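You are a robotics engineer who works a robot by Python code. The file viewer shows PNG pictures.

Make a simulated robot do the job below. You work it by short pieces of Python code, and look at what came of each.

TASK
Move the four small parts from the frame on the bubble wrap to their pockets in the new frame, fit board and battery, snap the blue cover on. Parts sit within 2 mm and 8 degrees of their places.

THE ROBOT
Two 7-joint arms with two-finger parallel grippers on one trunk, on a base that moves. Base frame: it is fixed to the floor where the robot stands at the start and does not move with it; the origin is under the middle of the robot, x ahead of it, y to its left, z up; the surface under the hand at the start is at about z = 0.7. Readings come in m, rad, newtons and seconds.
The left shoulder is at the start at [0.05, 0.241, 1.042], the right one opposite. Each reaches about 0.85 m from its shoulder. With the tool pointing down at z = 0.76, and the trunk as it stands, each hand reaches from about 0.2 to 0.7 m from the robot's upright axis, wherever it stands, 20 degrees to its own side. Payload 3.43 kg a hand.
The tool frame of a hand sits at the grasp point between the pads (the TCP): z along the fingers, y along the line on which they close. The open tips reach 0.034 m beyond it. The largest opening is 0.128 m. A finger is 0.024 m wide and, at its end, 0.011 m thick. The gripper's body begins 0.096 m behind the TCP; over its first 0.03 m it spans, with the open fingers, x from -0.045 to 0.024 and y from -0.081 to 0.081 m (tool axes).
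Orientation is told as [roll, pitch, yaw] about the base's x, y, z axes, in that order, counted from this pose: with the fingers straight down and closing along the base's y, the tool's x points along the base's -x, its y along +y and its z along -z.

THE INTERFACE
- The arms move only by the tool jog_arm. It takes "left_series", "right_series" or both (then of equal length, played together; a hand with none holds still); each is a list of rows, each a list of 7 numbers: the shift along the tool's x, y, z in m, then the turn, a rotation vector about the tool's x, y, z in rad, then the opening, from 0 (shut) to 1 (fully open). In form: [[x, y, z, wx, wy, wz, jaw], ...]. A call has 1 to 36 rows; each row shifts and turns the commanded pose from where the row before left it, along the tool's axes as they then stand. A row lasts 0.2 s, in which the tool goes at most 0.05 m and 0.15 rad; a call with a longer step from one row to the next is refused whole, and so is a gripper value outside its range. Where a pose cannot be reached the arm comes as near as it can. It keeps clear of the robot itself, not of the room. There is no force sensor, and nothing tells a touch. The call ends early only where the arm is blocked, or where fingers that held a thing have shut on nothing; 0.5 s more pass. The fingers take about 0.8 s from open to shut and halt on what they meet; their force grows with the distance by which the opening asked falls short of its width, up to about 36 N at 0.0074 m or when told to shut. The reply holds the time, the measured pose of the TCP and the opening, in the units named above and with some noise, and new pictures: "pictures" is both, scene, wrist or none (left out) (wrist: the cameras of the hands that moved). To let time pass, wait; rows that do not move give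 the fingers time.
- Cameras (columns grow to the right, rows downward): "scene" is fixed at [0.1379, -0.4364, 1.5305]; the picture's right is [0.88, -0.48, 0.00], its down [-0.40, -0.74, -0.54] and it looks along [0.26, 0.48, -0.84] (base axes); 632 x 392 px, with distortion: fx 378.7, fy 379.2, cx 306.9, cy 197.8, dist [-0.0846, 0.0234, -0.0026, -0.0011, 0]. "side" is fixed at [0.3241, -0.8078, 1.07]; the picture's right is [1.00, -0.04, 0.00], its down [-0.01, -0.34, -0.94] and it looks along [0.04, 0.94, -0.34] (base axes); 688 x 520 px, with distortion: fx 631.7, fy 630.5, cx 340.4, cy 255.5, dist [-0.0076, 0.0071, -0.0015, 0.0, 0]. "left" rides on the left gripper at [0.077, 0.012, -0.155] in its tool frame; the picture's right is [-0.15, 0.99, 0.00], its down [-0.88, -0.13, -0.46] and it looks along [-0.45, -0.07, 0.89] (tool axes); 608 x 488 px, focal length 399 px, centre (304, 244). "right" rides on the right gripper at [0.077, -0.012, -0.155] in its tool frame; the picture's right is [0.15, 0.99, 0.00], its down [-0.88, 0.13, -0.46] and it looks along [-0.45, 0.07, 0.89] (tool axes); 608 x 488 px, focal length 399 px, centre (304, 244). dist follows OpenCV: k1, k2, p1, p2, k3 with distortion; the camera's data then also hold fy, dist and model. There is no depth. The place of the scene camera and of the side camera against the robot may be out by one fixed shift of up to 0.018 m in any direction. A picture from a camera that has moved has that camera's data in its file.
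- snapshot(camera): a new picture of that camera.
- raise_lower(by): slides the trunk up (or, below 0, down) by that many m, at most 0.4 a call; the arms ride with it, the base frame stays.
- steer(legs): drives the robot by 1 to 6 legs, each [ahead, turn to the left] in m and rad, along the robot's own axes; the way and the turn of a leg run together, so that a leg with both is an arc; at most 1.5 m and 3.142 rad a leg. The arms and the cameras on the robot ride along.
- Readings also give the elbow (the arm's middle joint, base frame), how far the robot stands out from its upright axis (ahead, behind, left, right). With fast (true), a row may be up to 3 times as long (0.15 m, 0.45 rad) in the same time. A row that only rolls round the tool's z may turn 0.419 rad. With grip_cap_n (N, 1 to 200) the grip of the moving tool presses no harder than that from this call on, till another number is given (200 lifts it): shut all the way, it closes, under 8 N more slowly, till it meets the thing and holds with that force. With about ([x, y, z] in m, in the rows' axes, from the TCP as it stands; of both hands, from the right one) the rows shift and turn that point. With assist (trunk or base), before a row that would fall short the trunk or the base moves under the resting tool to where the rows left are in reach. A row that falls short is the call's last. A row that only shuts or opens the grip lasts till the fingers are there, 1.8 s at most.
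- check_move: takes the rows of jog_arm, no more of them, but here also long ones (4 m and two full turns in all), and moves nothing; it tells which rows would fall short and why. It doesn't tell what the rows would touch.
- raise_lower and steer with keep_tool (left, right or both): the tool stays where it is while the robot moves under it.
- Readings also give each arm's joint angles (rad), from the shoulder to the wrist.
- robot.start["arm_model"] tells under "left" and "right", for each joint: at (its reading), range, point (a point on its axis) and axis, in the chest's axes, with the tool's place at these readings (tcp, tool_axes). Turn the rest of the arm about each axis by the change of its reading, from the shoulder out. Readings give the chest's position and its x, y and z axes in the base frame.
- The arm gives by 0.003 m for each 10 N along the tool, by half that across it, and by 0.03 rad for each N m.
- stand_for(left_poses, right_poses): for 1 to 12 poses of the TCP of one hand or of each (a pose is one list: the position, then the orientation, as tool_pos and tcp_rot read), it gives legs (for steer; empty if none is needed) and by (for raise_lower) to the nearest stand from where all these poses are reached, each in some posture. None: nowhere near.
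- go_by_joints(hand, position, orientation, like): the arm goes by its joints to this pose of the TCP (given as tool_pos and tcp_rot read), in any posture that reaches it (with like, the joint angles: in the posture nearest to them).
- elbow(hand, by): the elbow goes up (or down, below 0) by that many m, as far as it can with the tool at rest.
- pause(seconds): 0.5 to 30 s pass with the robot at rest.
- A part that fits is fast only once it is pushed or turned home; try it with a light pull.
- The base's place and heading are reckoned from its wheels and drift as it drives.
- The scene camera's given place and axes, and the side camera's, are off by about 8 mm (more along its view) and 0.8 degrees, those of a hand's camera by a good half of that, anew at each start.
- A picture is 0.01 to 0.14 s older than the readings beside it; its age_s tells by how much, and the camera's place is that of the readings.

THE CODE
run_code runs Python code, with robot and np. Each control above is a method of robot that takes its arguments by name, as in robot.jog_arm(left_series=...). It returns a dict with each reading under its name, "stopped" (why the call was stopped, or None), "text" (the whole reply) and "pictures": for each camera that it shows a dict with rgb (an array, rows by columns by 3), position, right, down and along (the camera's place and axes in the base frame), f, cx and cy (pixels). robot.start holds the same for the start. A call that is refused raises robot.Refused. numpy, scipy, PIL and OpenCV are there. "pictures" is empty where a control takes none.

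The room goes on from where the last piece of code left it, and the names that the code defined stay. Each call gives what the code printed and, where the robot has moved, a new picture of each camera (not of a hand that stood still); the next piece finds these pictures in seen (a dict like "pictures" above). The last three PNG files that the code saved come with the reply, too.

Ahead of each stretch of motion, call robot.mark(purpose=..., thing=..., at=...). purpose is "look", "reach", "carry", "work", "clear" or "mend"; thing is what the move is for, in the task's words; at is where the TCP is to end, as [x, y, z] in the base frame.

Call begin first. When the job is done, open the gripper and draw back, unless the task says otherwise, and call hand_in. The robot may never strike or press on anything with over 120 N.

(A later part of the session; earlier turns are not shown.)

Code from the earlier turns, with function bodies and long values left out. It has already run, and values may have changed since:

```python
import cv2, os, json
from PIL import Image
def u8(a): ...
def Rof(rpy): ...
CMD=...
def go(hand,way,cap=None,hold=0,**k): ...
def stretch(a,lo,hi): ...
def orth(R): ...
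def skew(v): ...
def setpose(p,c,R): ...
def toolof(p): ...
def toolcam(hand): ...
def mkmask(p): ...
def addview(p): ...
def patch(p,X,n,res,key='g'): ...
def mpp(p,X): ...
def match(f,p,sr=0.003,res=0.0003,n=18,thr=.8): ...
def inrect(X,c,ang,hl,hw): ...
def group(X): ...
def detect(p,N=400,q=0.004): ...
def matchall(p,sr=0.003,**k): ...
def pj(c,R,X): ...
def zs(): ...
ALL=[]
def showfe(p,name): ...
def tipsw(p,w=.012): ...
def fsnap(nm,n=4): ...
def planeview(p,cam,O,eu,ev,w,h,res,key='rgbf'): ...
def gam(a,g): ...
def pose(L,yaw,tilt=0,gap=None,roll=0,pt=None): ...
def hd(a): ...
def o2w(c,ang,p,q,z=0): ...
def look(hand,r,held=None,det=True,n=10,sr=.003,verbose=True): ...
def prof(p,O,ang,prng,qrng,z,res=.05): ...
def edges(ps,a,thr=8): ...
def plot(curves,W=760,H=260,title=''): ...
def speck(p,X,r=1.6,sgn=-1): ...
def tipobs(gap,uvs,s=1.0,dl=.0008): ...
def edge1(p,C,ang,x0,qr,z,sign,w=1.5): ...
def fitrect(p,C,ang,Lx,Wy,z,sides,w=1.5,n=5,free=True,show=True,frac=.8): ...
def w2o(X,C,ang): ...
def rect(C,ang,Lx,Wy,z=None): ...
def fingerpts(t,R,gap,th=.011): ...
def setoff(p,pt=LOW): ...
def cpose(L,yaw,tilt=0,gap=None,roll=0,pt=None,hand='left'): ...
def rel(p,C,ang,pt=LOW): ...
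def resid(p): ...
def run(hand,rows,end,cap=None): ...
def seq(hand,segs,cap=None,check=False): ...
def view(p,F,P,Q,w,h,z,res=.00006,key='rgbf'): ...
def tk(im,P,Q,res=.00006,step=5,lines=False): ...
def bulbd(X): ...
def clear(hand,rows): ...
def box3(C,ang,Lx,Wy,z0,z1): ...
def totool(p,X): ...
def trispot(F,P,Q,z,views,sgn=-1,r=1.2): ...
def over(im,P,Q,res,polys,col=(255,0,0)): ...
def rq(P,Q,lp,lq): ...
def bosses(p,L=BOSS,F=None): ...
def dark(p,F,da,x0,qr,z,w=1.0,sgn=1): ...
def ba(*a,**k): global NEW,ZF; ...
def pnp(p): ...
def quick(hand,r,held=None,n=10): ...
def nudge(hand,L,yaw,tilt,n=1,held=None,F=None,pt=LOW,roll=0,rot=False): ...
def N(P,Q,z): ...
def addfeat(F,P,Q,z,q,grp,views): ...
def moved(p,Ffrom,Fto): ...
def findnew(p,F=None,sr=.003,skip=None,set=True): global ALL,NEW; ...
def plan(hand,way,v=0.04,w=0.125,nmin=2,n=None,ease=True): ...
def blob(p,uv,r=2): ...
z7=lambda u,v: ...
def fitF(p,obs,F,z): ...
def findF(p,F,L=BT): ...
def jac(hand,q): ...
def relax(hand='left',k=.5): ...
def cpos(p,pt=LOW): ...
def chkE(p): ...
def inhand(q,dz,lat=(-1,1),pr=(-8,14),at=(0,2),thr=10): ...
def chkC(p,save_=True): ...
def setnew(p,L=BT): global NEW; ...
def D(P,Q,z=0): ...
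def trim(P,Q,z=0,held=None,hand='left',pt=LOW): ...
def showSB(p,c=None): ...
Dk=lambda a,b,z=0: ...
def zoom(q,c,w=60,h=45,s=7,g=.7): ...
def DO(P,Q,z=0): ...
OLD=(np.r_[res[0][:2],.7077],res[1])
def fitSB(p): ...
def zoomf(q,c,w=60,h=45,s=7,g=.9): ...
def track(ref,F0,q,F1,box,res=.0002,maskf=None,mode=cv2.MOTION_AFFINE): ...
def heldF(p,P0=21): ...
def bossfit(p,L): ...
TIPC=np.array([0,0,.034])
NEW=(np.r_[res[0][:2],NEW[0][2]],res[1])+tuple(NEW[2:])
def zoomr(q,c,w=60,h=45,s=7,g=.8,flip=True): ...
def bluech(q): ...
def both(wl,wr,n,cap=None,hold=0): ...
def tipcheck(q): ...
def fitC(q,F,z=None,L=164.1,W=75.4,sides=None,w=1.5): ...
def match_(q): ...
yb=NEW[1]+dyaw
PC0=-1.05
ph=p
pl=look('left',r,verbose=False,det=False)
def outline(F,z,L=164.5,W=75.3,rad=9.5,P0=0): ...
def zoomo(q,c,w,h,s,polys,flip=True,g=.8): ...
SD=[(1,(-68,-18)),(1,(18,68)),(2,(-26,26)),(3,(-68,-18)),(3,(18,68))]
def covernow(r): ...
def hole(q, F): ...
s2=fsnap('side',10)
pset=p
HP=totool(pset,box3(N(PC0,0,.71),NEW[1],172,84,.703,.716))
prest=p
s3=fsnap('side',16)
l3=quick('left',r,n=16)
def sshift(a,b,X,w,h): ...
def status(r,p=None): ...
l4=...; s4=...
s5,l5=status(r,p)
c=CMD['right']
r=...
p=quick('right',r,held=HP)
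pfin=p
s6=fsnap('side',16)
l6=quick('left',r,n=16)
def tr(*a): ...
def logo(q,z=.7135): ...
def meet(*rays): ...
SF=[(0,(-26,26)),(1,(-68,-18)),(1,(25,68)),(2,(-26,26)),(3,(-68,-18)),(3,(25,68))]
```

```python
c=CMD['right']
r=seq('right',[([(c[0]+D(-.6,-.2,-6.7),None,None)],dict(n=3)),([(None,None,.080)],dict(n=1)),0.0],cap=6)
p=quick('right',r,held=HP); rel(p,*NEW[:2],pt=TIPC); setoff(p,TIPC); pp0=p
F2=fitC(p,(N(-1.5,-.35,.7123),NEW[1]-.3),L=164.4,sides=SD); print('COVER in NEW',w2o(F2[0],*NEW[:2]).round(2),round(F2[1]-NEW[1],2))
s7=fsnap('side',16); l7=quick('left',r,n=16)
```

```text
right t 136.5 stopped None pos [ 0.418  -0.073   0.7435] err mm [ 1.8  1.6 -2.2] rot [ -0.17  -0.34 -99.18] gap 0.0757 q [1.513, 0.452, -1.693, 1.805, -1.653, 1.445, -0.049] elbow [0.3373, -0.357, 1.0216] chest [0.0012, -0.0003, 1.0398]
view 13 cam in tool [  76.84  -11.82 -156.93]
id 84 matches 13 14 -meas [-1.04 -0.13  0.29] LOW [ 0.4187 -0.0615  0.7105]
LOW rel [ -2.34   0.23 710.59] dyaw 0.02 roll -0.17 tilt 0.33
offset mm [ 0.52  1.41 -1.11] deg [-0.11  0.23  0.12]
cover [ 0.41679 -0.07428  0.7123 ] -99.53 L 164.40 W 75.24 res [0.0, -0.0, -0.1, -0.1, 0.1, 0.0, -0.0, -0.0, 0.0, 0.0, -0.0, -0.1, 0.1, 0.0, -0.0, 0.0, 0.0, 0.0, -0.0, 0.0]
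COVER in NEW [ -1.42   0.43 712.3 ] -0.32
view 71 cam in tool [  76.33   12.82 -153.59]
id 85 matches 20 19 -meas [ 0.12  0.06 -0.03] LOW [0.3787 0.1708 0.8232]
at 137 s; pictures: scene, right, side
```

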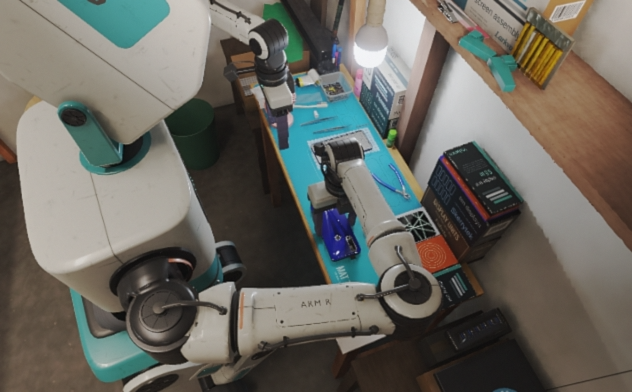

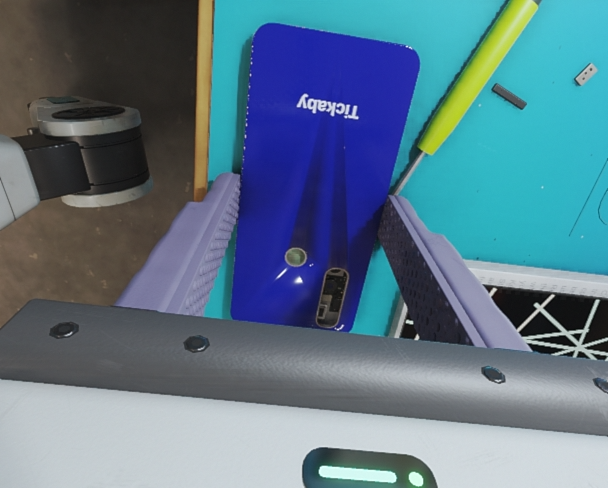

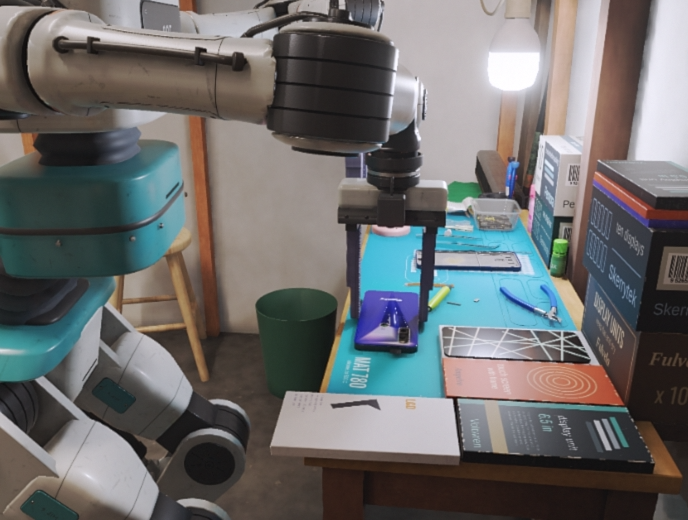

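```python
c=CMD['right']
r=seq('right',[0.081,([(c[0]+D(.3,0,.9),None,None)],dict(n=1)),([(None,None,None)],dict(n=2))],cap=6)
p=quick('right',r,held=HP); rel(p,*NEW[:2],pt=TIPC); setoff(p,TIPC)
t,R=toolof(p); zt=(t+R@TIPC)[2]
if .7113<zt<.7123:
    r=seq('right',[0.0],cap=6)
    p=quick('right',r,held=HP); rel(p,*NEW[:2],pt=TIPC); setoff(p,TIPC); pp0=p
    F2=fitC(p,(N(-1.5,.3,.7123),NEW[1]-.3),L=164.4,sides=SD); print('COVER in NEW',w2o(F2[0],*NEW[:2]).round(2),round(F2[1]-NEW[1],2))
    s7=fsnap('side',16); l7=quick('left',r,n=16)
```

```text
right t 137.9 stopped None pos [ 0.4171 -0.0726  0.7459] err mm [ 0.9  2.3 -0.7] rot [ -0.17  -0.34 -99.18] gap 0.0806 q [1.515, 0.452, -1.693, 1.806, -1.651, 1.447, -0.049] elbow [0.336, -0.3571, 1.0231] chest [0.0012, -0.0003, 1.0398]
view 14 cam in tool [  77.33  -12.   -154.83]
id 86 matches 11 11 -meas [-0.08 -0.6   0.17] LOW [ 0.4186 -0.0613  0.7118]
LOW rel [ -2.51   0.1  711.83] dyaw 0.01 roll -0.20 tilt 0.35
offset mm [ 0.47  1.88 -0.77] deg [-0.12  0.26  0.11]
right t 139.1 stopped None pos [ 0.4166 -0.0758  0.7455] err mm [ 0.4 -0.9 -1.1] rot [ -0.17  -0.34 -99.18] gap 0.0726 q [1.515, 0.457, -1.693, 1.81, -1.653, 1.447, -0.049] elbow [0.339, -0.364, 1.0197] chest [0.0012, -0.0003, 1.0398]
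view 15 cam in tool [  78.69  -11.71 -156.14]
id 87 matches 15 16 -meas [-0.28  0.99  0.08] LOW [ 0.4181 -0.0623  0.7119]
LOW rel [ -1.47  -0.18 712.  ] dyaw 0.01 roll -0.19 tilt 0.33
offset mm [ 0.03  0.9  -0.6 ] deg [-0.1   0.25  0.11]
cover [ 0.4164  -0.07418  0.7123 ] -99.42 L 164.40 W 75.35 res [0.0, -0.0, -0.0, -0.3, 0.1, 0.0, -0.0, -0.0, 0.0, 0.0, -0.0, -0.0, 0.1, 0.0, 0.0, 0.0, -0.1, 0.0, 0.0, 0.0]
COVER in NEW [ -1.46   0.02 712.3 ] -0.21
view 72 cam in tool [  76.33   12.82 -153.59]
id 88 matches 20 19 -meas [ 0.11  0.07 -0.04] LOW [0.3787 0.1708 0.8232]
at 139 s; pictures: scene, right, side
```

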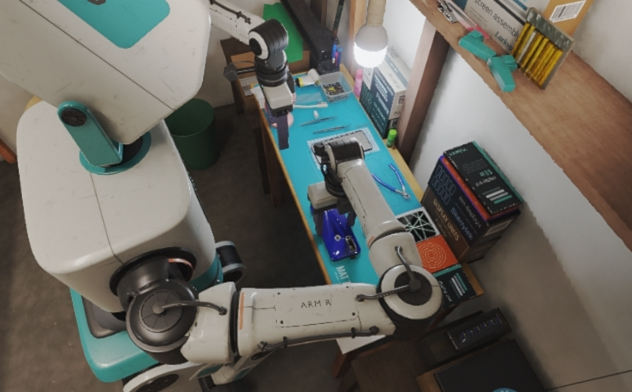

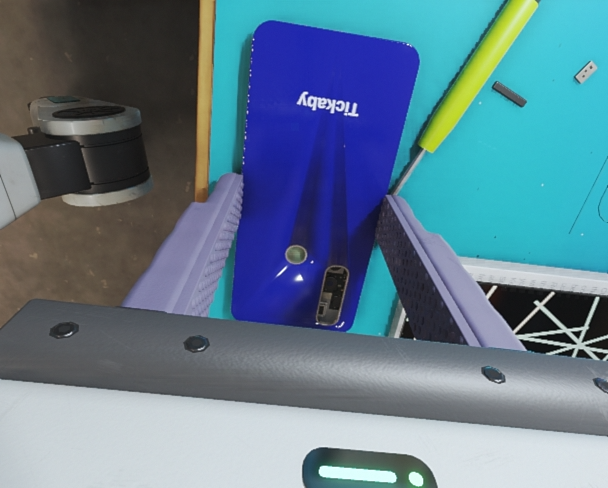

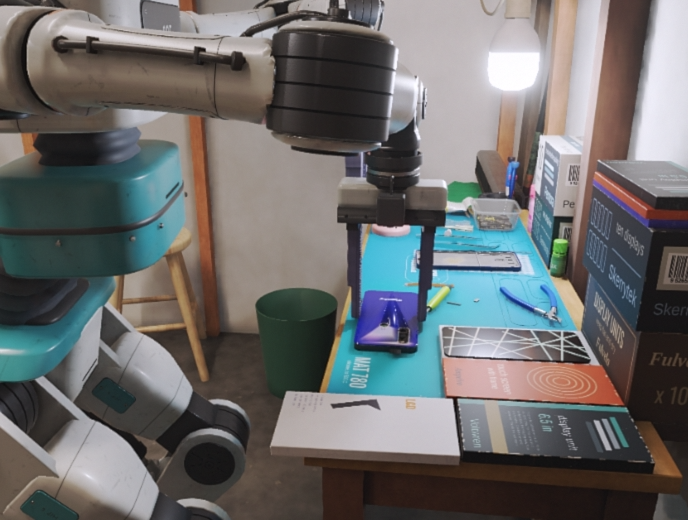

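```python
c=CMD['right']; cpull=[np.copy(x) for x in c]
robot.mark(purpose='work',thing='blue cover (light pull check)',at=(c[0]+[0,0,.0025]).round(4).tolist())
r=go('right',[(c[0]+[0,0,.0025],None,None)],n=3,hold=1)
p=quick('right',r,held=HP); rel(p,*NEW[:2],pt=TIPC); setoff(p,TIPC)
s8=fsnap('side',16); l8=quick('left',r,n=16)
print('logo',tr(s7,s8,N(-53,0,.714),14,4),'| hole',tr(s7,s8,N(55,21,.714),10,10),'| tab',tr(s7,s8,N(88,11,.704),10,4),'| frame corner',tr(s7,s8,N(80,-33,.703),8,3))
print(meet(logo(pp0),logo(l7)),meet(logo(p),logo(l8)))
Image.fromarray(np.hstack([zoomr(x,N(65,0,.712),42,26,9,flip=False) for x in (s7,s8)])).save('b.png')
Image.fromarray(np.hstack([zoomr(l,N(-55,-10,.712),50,45,7) for l in (l7,l8)])).save('a.png')
Image.fromarray(np.hstack([cv2.resize(u8(gam(q['rgbf'][235:340,275:365],.6)),None,fx=7,fy=7,interpolation=cv2.INTER_CUBIC) for q in (pp0,p)])).save('c.png')
```

```text
right t 140.5 stopped stopped in row 4 (right hand): the held thing left the tool; the commanded pose is now the measured one pos [ 0.417  -0.0745  0.7486] err mm [ 0.8  0.4 -0.5] rot [ -0.17  -0.34 -99.18] gap 0.0646 q [1.518, 0.457, -1.689, 1.812, -1.648, 1.45, -0.049] elbow [0.3348, -0.3585, 1.0233] chest [0.0012, -0.0003, 1.0398]
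time: 140.5
left_tool_pos: [0.3894, 0.1684, 0.8583]
left_tcp_rot: [0.002, -0.017, -0.157]
left_finger_gap: 0.0796
left_joint angles: [1.724, 0.798, -1.569, 2.061, 1.703, -1.614, 1.11]
left_elbow: [0.28, 0.4478, 1.075]
right_tool_pos: [0.417, -0.0745, 0.7486]
right_tcp_rot: [-0.003, -0.006, -1.731]
right_finger_gap: 0.0646
right_joint angles: [1.518, 0.457, -1.689, 1.812, -1.648, 1.45, -0.049]
right_elbow: [0.3348, -0.3585, 1.0233]
right joints allow a turn about the tool's z of: [2.967, -2.967]
trunk travel left (down, up): [-0.212, 0.189]
robot x, y, heading: [0.0014, -0.0003, -0.004]
stands out: [0.485, 0.28, 0.507, 0.418]
chest position: [0.0012, -0.0003, 1.0398]
chest axes: [[1.0, 0.0, 0.0], [0.0, 1.0, 0.0], [0.0, 0.0, 1.0]]
stopped in row 4 (right hand): the held thing left the tool; the commanded pose is now the measured one
view 16 cam in tool [  77.68  -11.78 -154.23]
id 89 matches 18 18 -meas [-0.55  0.13  0.46] LOW [ 0.4182 -0.0624  0.7145]
LOW rel [ -1.37  -0.08 714.54] dyaw -0.02 roll -0.18 tilt 0.38
offset mm [ 0.11  0.79 -0.56] deg [-0.16  0.25  0.08]
view 73 cam in tool [  76.33   12.82 -153.59]
id 90 matches 35 34 -meas [ 0.17 -0.16 -0.03] LOW [0.3787 0.1706 0.8232]
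logo fail | hole dz 0.44 (px [-0.17 -0.33] cc 0.50) | tab dz -0.12 (px [-1.2   0.05] cc 0.73) | frame corner dz 0.13 (px [-0.31 -0.1 ] cc 0.98)
[-53.18  -0.25 713.47] [-53.15  -0.49 713.31]
at 144 s; pictures: scene, right, side, b.png, a.png, c.png
```

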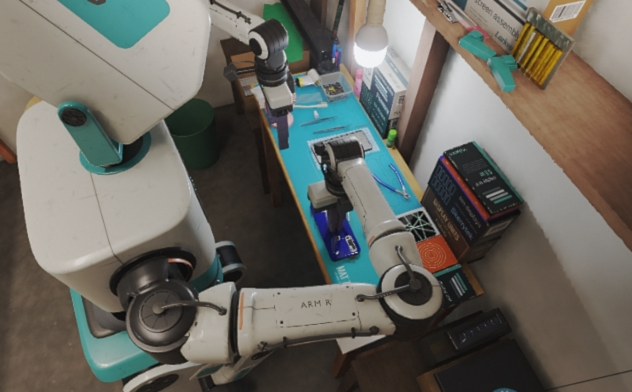

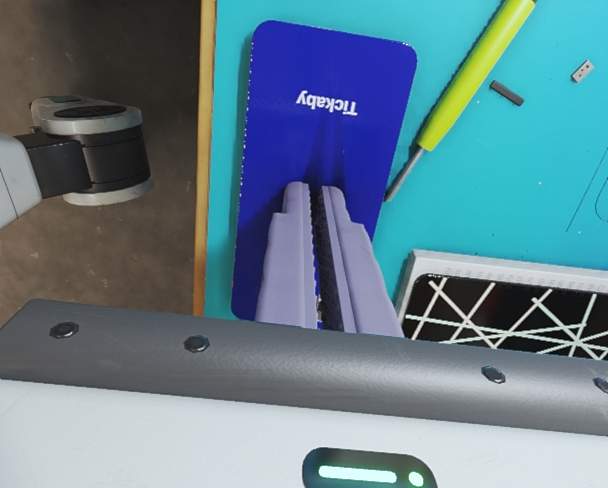

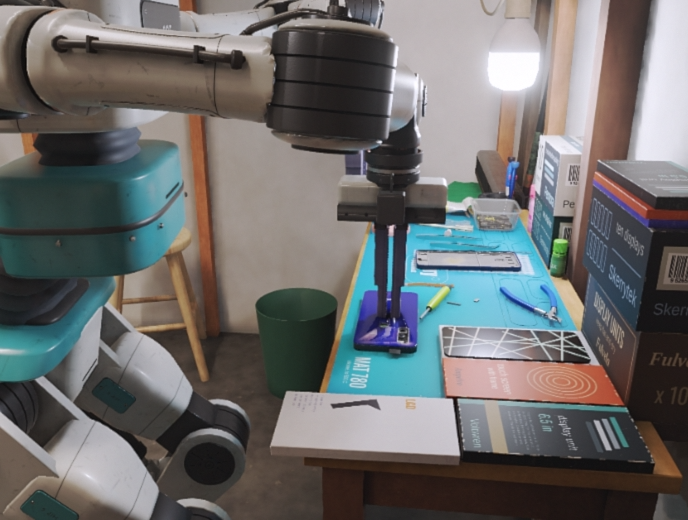

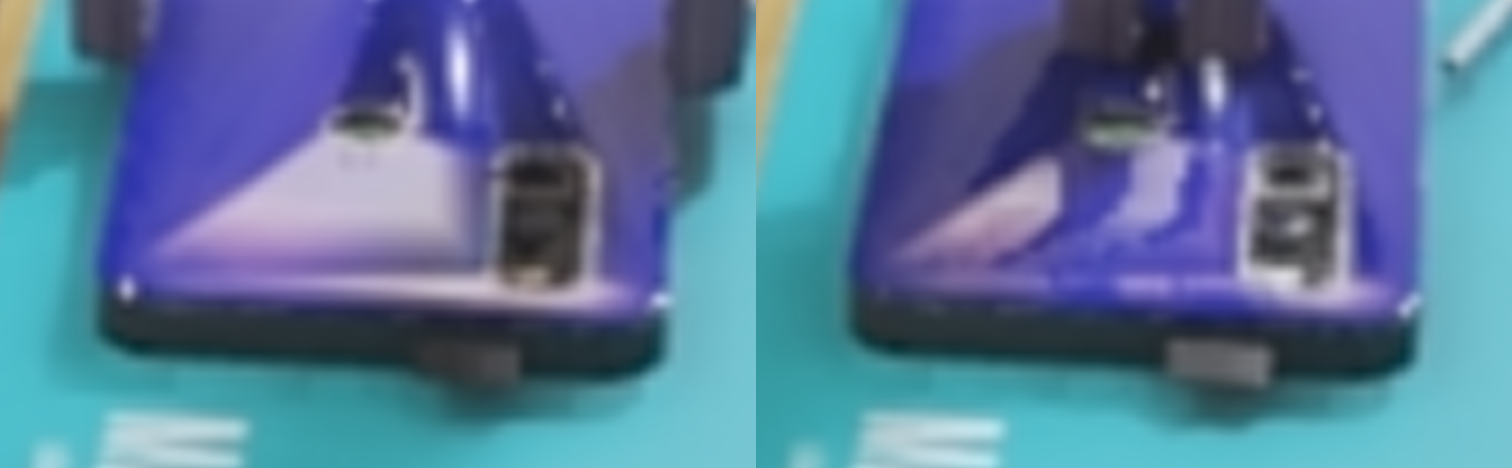

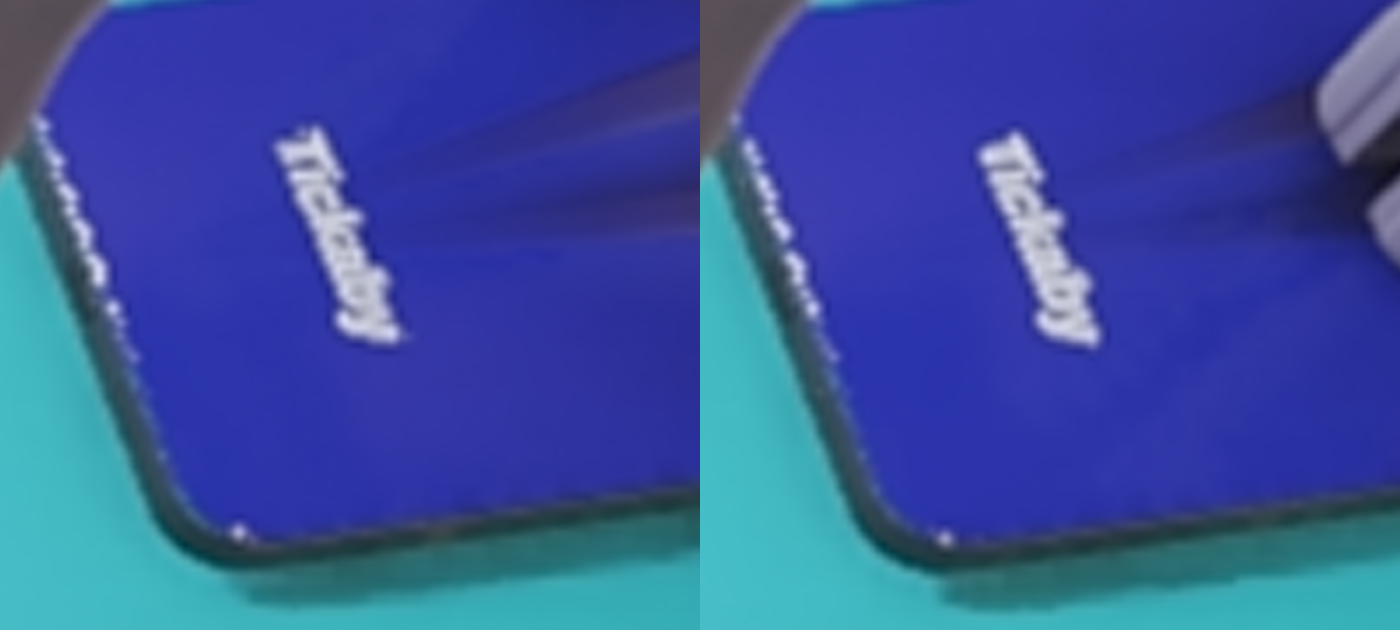

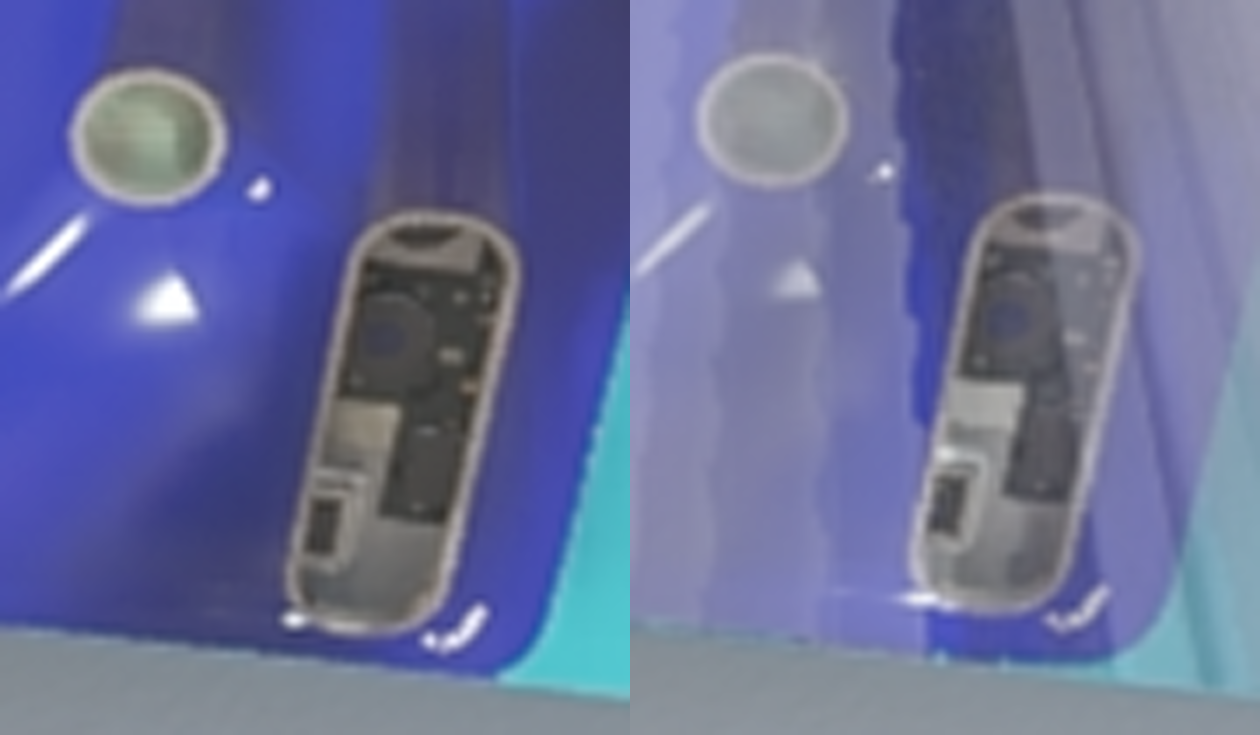

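```python
l9=quick('left',r,n=16); s9=fsnap('side',16)
F=(N(-1.2,-.3,.7125),NEW[1]-.25)
def lg(q):
    o,d=logo(q); X=o+d*(.7125-o[2])/d[2]; return w2o(X,*F)[:2]
for nm,q in (('resting',l3),('19N',l4),('33N',l5),('released',l6),('gripped',l7),('after pull',l8),('now',l9)):
    xb,g=edge1(match_(q),F[0],F[1]+180,87.5,(-8,24),.7125,1,3); xs,g2=edge1(q,F[0],F[1]+270,40,(-70,-55),.7125,1,2.5)
    L=lg(q); d=N(-53,0,.7125)-q['position']; tP=d@hd(F[1])/-d[2]
    print(nm,'logo',L.round(2),'frame bottom %.2f'%xb,'-> height above frame foot (rel) %.2f'%((L[0]+xb)/tP))
for nm,q in (('set',s2),('resting',s3),('19N',s4),('33N',s5),('released',s6),('gripped',s7),('now',s9)):
    o=[]
    for qr in ((-26,-12),(-12,2),(20,28)):
        xc,g=edge1(bluech(q),F[0],F[1],83,qr,.7125,1,5); xf,g=edge1(match_(q),F[0],F[1],99,qr,.7125,1,6); o.append((xf-xc)/1.85)
    print(nm,np.round(o,2),np.mean(o).round(2))
```

```text
view 74 cam in tool [  76.33   12.82 -153.59]
id 91 matches 35 34 -meas [ 0.17 -0.16 -0.03] LOW [0.3787 0.1706 0.8232]
resting logo [-50.22   0.36] frame bottom 86.70 -> height above frame foot (rel) 56.05
19N logo [-51.5    0.19] frame bottom 87.10 -> height above frame foot (rel) 54.69
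33N logo [-51.99   0.42] frame bottom 87.50 -> height above frame foot (rel) 54.56
released logo [-51.46   0.06] frame bottom 87.15 -> height above frame foot (rel) 54.67
gripped logo [-51.37   0.33] frame bottom 87.05 -> height above frame foot (rel) 54.74
after pull logo [-51.41  -0.03] frame bottom 87.05 -> height above frame foot (rel) 54.80
now logo [-51.42  -0.04] frame bottom 87.05 -> height above frame foot (rel) 54.80
set [9.19 9.19 9.95] 9.44
resting [9.7  9.65 9.3 ] 9.55
19N [9.19 9.19 9.19] 9.19
33N [9.19 9.19 9.19] 9.19
released [9.19 9.19 9.19] 9.19
gripped [9.19 9.19 9.19] 9.19
now [9.19 9.19 9.19] 9.19
at 144 s; pictures: none, as the robot has not moved
```

```python
for nm,q in (('set',s2),('resting',s3),('19N',s4),('33N',s5),('released',s6),('gripped',s7),('now',s9)):
    o=[]
    for qr in ((-26,-14),(-14,-2),(18,26)):
        q2=dict(q); q2['rgbf']=np.repeat(q['rgbf'][...,2:3],3,2)
        ps,a,tn=prof(q2,F[0],F[1],(72,116),qr,.7125); i0=a[200:700].argmin()+200; lo=np.median(a[np.abs(ps-96)<2.5])
        hi1=a[(ps>80)&(ps<84)].mean(); hi2=a[(ps>108)&(ps<111)].mean(); m=np.searchsorted(ps,96)
        x1=ps[np.where(a[:m]>(lo+hi1)/2)[0][-1]]; x2=ps[m+np.where(a[m:]>(lo+hi2)/2)[0][0]]; o.append((x1,x2,(x2-x1)/abs(tn)))
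    o=np.array(o); print(nm,o[:,0].round(1),o[:,1].round(1),'dark band height mm',o[:,2].round(2),o[:,2].mean().round(2))
```

```text
set [87.1 85.9 84.8] [105.8 105.5 105.4] dark band height mm [ 9.97 10.48 11.01] 10.49
resting [86.  86.2 85.6] [105.8 105.6 105.3] dark band height mm [10.56 10.35 10.53] 10.48
19N [88.2 88.4 87.5] [105.8 105.6 105. ] dark band height mm [9.39 9.2  9.33] 9.31
33N [88.2 88.4 87.5] [105.8 105.5 104.7] dark band height mm [9.39 9.15 9.17] 9.23
released [87.8 87.3 86.6] [105.4 105.3 105.3] dark band height mm [9.36 9.57 9.95] 9.63
gripped [87.8 87.2 86.7] [105.4 105.3 105. ] dark band height mm [9.36 9.65 9.76] 9.59
now [87.7 88.1 87.3] [105.4 105.3 104.1] dark band height mm [9.47 9.2  8.99] 9.22
at 144 s; pictures: none, as the robot has not moved
```

```python
CMD['right']=[np.array(r['right_tool_pos']),Rof(r['right_tcp_rot']),0.0]
c=CMD['right']; E=np.array([.39,-.23,.86])
robot.mark(purpose='clear',thing='blue cover',at=E.tolist())
r=go('right',[(c[0]+[0,-.002,.03],None,.03),(E,None,.10)],v=.03,cap=200)
p=quick('right',r); l=quick('left',r,n=12)
xb,g=edge1(match_(l),F[0],F[1]+180,87.5,(-8,24),.7125,1,3); L=lg(l); d=N(-53,0,.7125)-l['position']; print('cover height index',(L[0]+xb)/(d@hd(F[1])/-d[2]))
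s=fsnap('side',8); Image.fromarray(zoomr(s,[.48,0,.71],130,85,5,g=.9,flip=False)).save('a.png')
print('old frame now',OLD)
```

```text
right t 146.3 stopped None pos [ 0.3896 -0.229   0.8612] err mm [-0.4  1.   1.2] rot [ -0.06  -0.34 -99.18] gap 0.0996 q [1.703, 0.976, -1.538, 2.075, -1.435, 1.665, -0.302] elbow [0.2377, -0.4892, 1.072] chest [-0.0002, 0.0001, 1.0427]
view 17 cam in tool [  76.8   -11.2  -155.15]
id 92 matches 120 113 -meas [-0.47  0.34  0.15] LOW [ 0.3911 -0.2171  0.8272]
view 75 cam in tool [  76.43   12.8  -153.5 ]
id 93 matches 33 32 -meas [ 0.25 -0.23  0.01] LOW [0.3789 0.1706 0.8236]
cover height index 54.91049521903433
old frame now (array([0.5697133 , 0.14126316, 0.7077    ]), np.float64(-7.55773042827678))
at 146 s; pictures: scene, right, side, a.png
```

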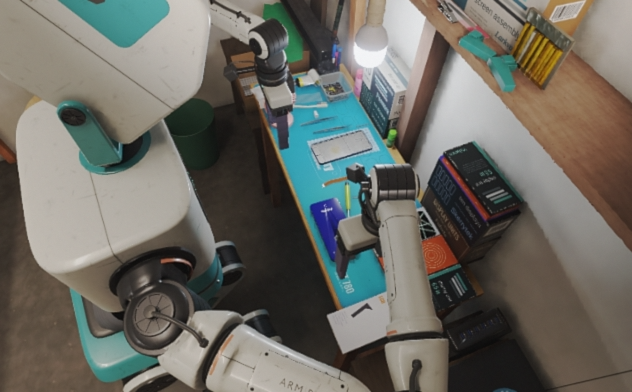

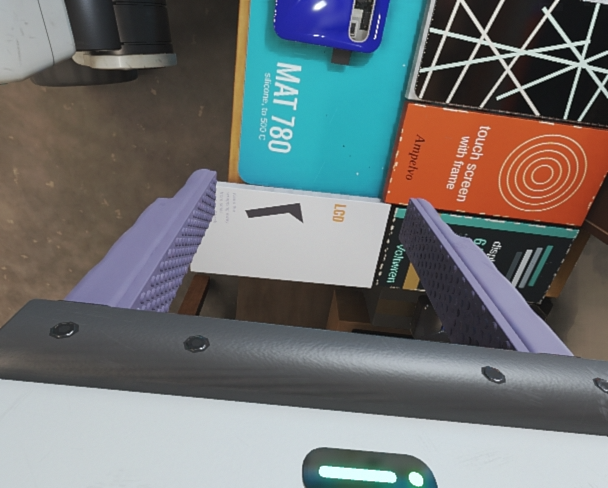

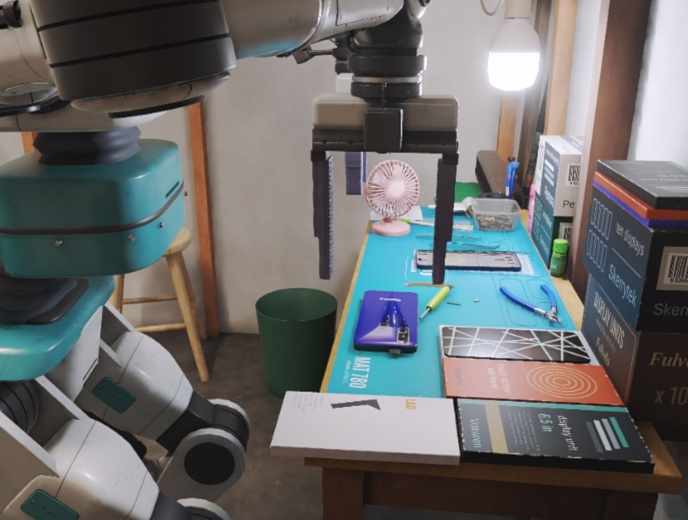

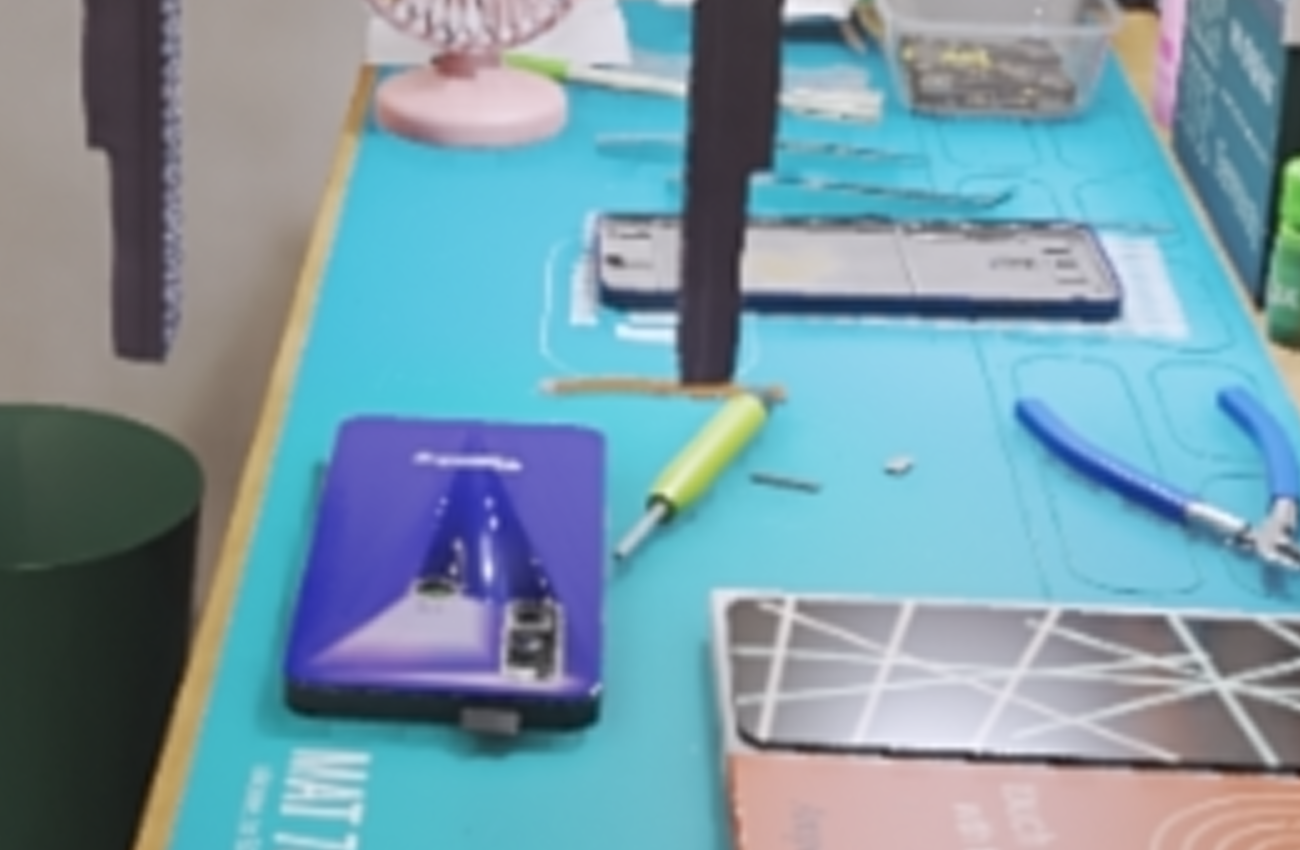

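```python
def idx():
    l=quick('left',r,n=12); xb,g=edge1(match_(l),F[0],F[1]+180,87.5,(-8,24),.7125,1,3); L=lg(l); d=N(-53,0,.7125)-l['position']
    q=fsnap('side',12); o=[]
    for qr in ((-26,-14),(-14,-2),(18,26)):
        q2=dict(q); q2['rgbf']=np.repeat(q['rgbf'][...,2:3],3,2)
        ps,a,tn=prof(q2,F[0],F[1],(72,116),qr,.7125); lo=np.median(a[np.abs(ps-96)<2.5]); hi1=a[(ps>80)&(ps<84)].mean(); hi2=a[(ps>108)&(ps<111)].mean(); m=np.searchsorted(ps,96)
        o.append((ps[m+np.where(a[m:]>(lo+hi2)/2)[0][0]]-ps[np.where(a[:m]>(lo+hi1)/2)[0][-1]])/abs(tn))
    print('bottom index %.2f top band %.2f'%((L[0]+xb)/(d@hd(F[1])/-d[2]),np.mean(o)),L.round(2))
idx(); r=robot.pause(seconds=4); idx()
```

```text
view 76 cam in tool [  76.43   12.8  -153.5 ]
id 94 matches 33 32 -meas [ 0.26 -0.23  0.01] LOW [0.3789 0.1707 0.8236]
bottom index 54.91 top band 9.34 [-51.42   0.05]
view 77 cam in tool [  76.33   12.82 -153.59]
id 95 matches 35 33 -meas [ 0.18 -0.17 -0.04] LOW [0.3787 0.1706 0.8232]
bottom index 54.81 top band 9.33 [-51.41   0.01]
at 150 s; pictures: scene, side
```

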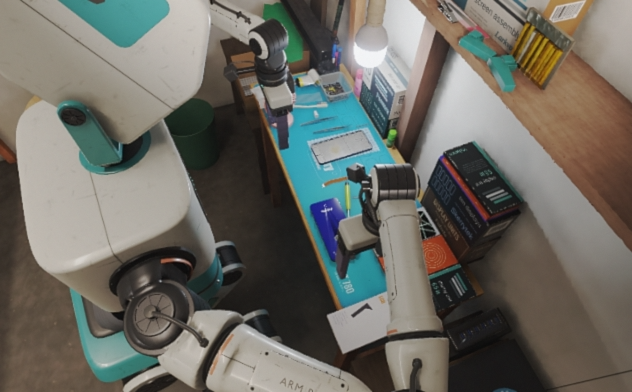

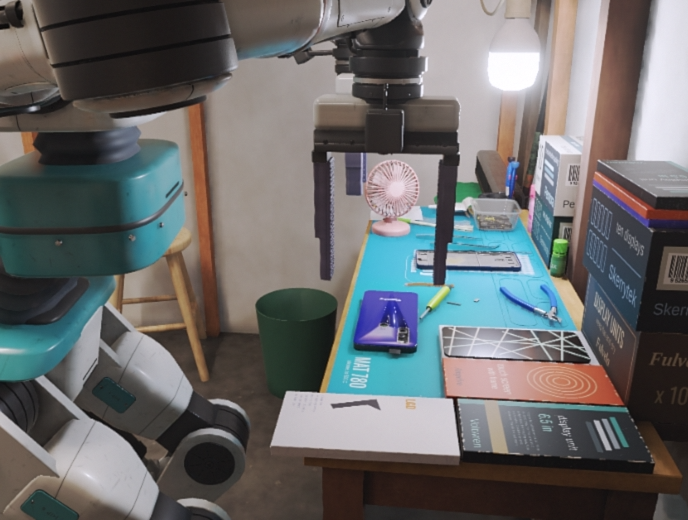

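Request:
hand_in()

```text
Handed in.
```

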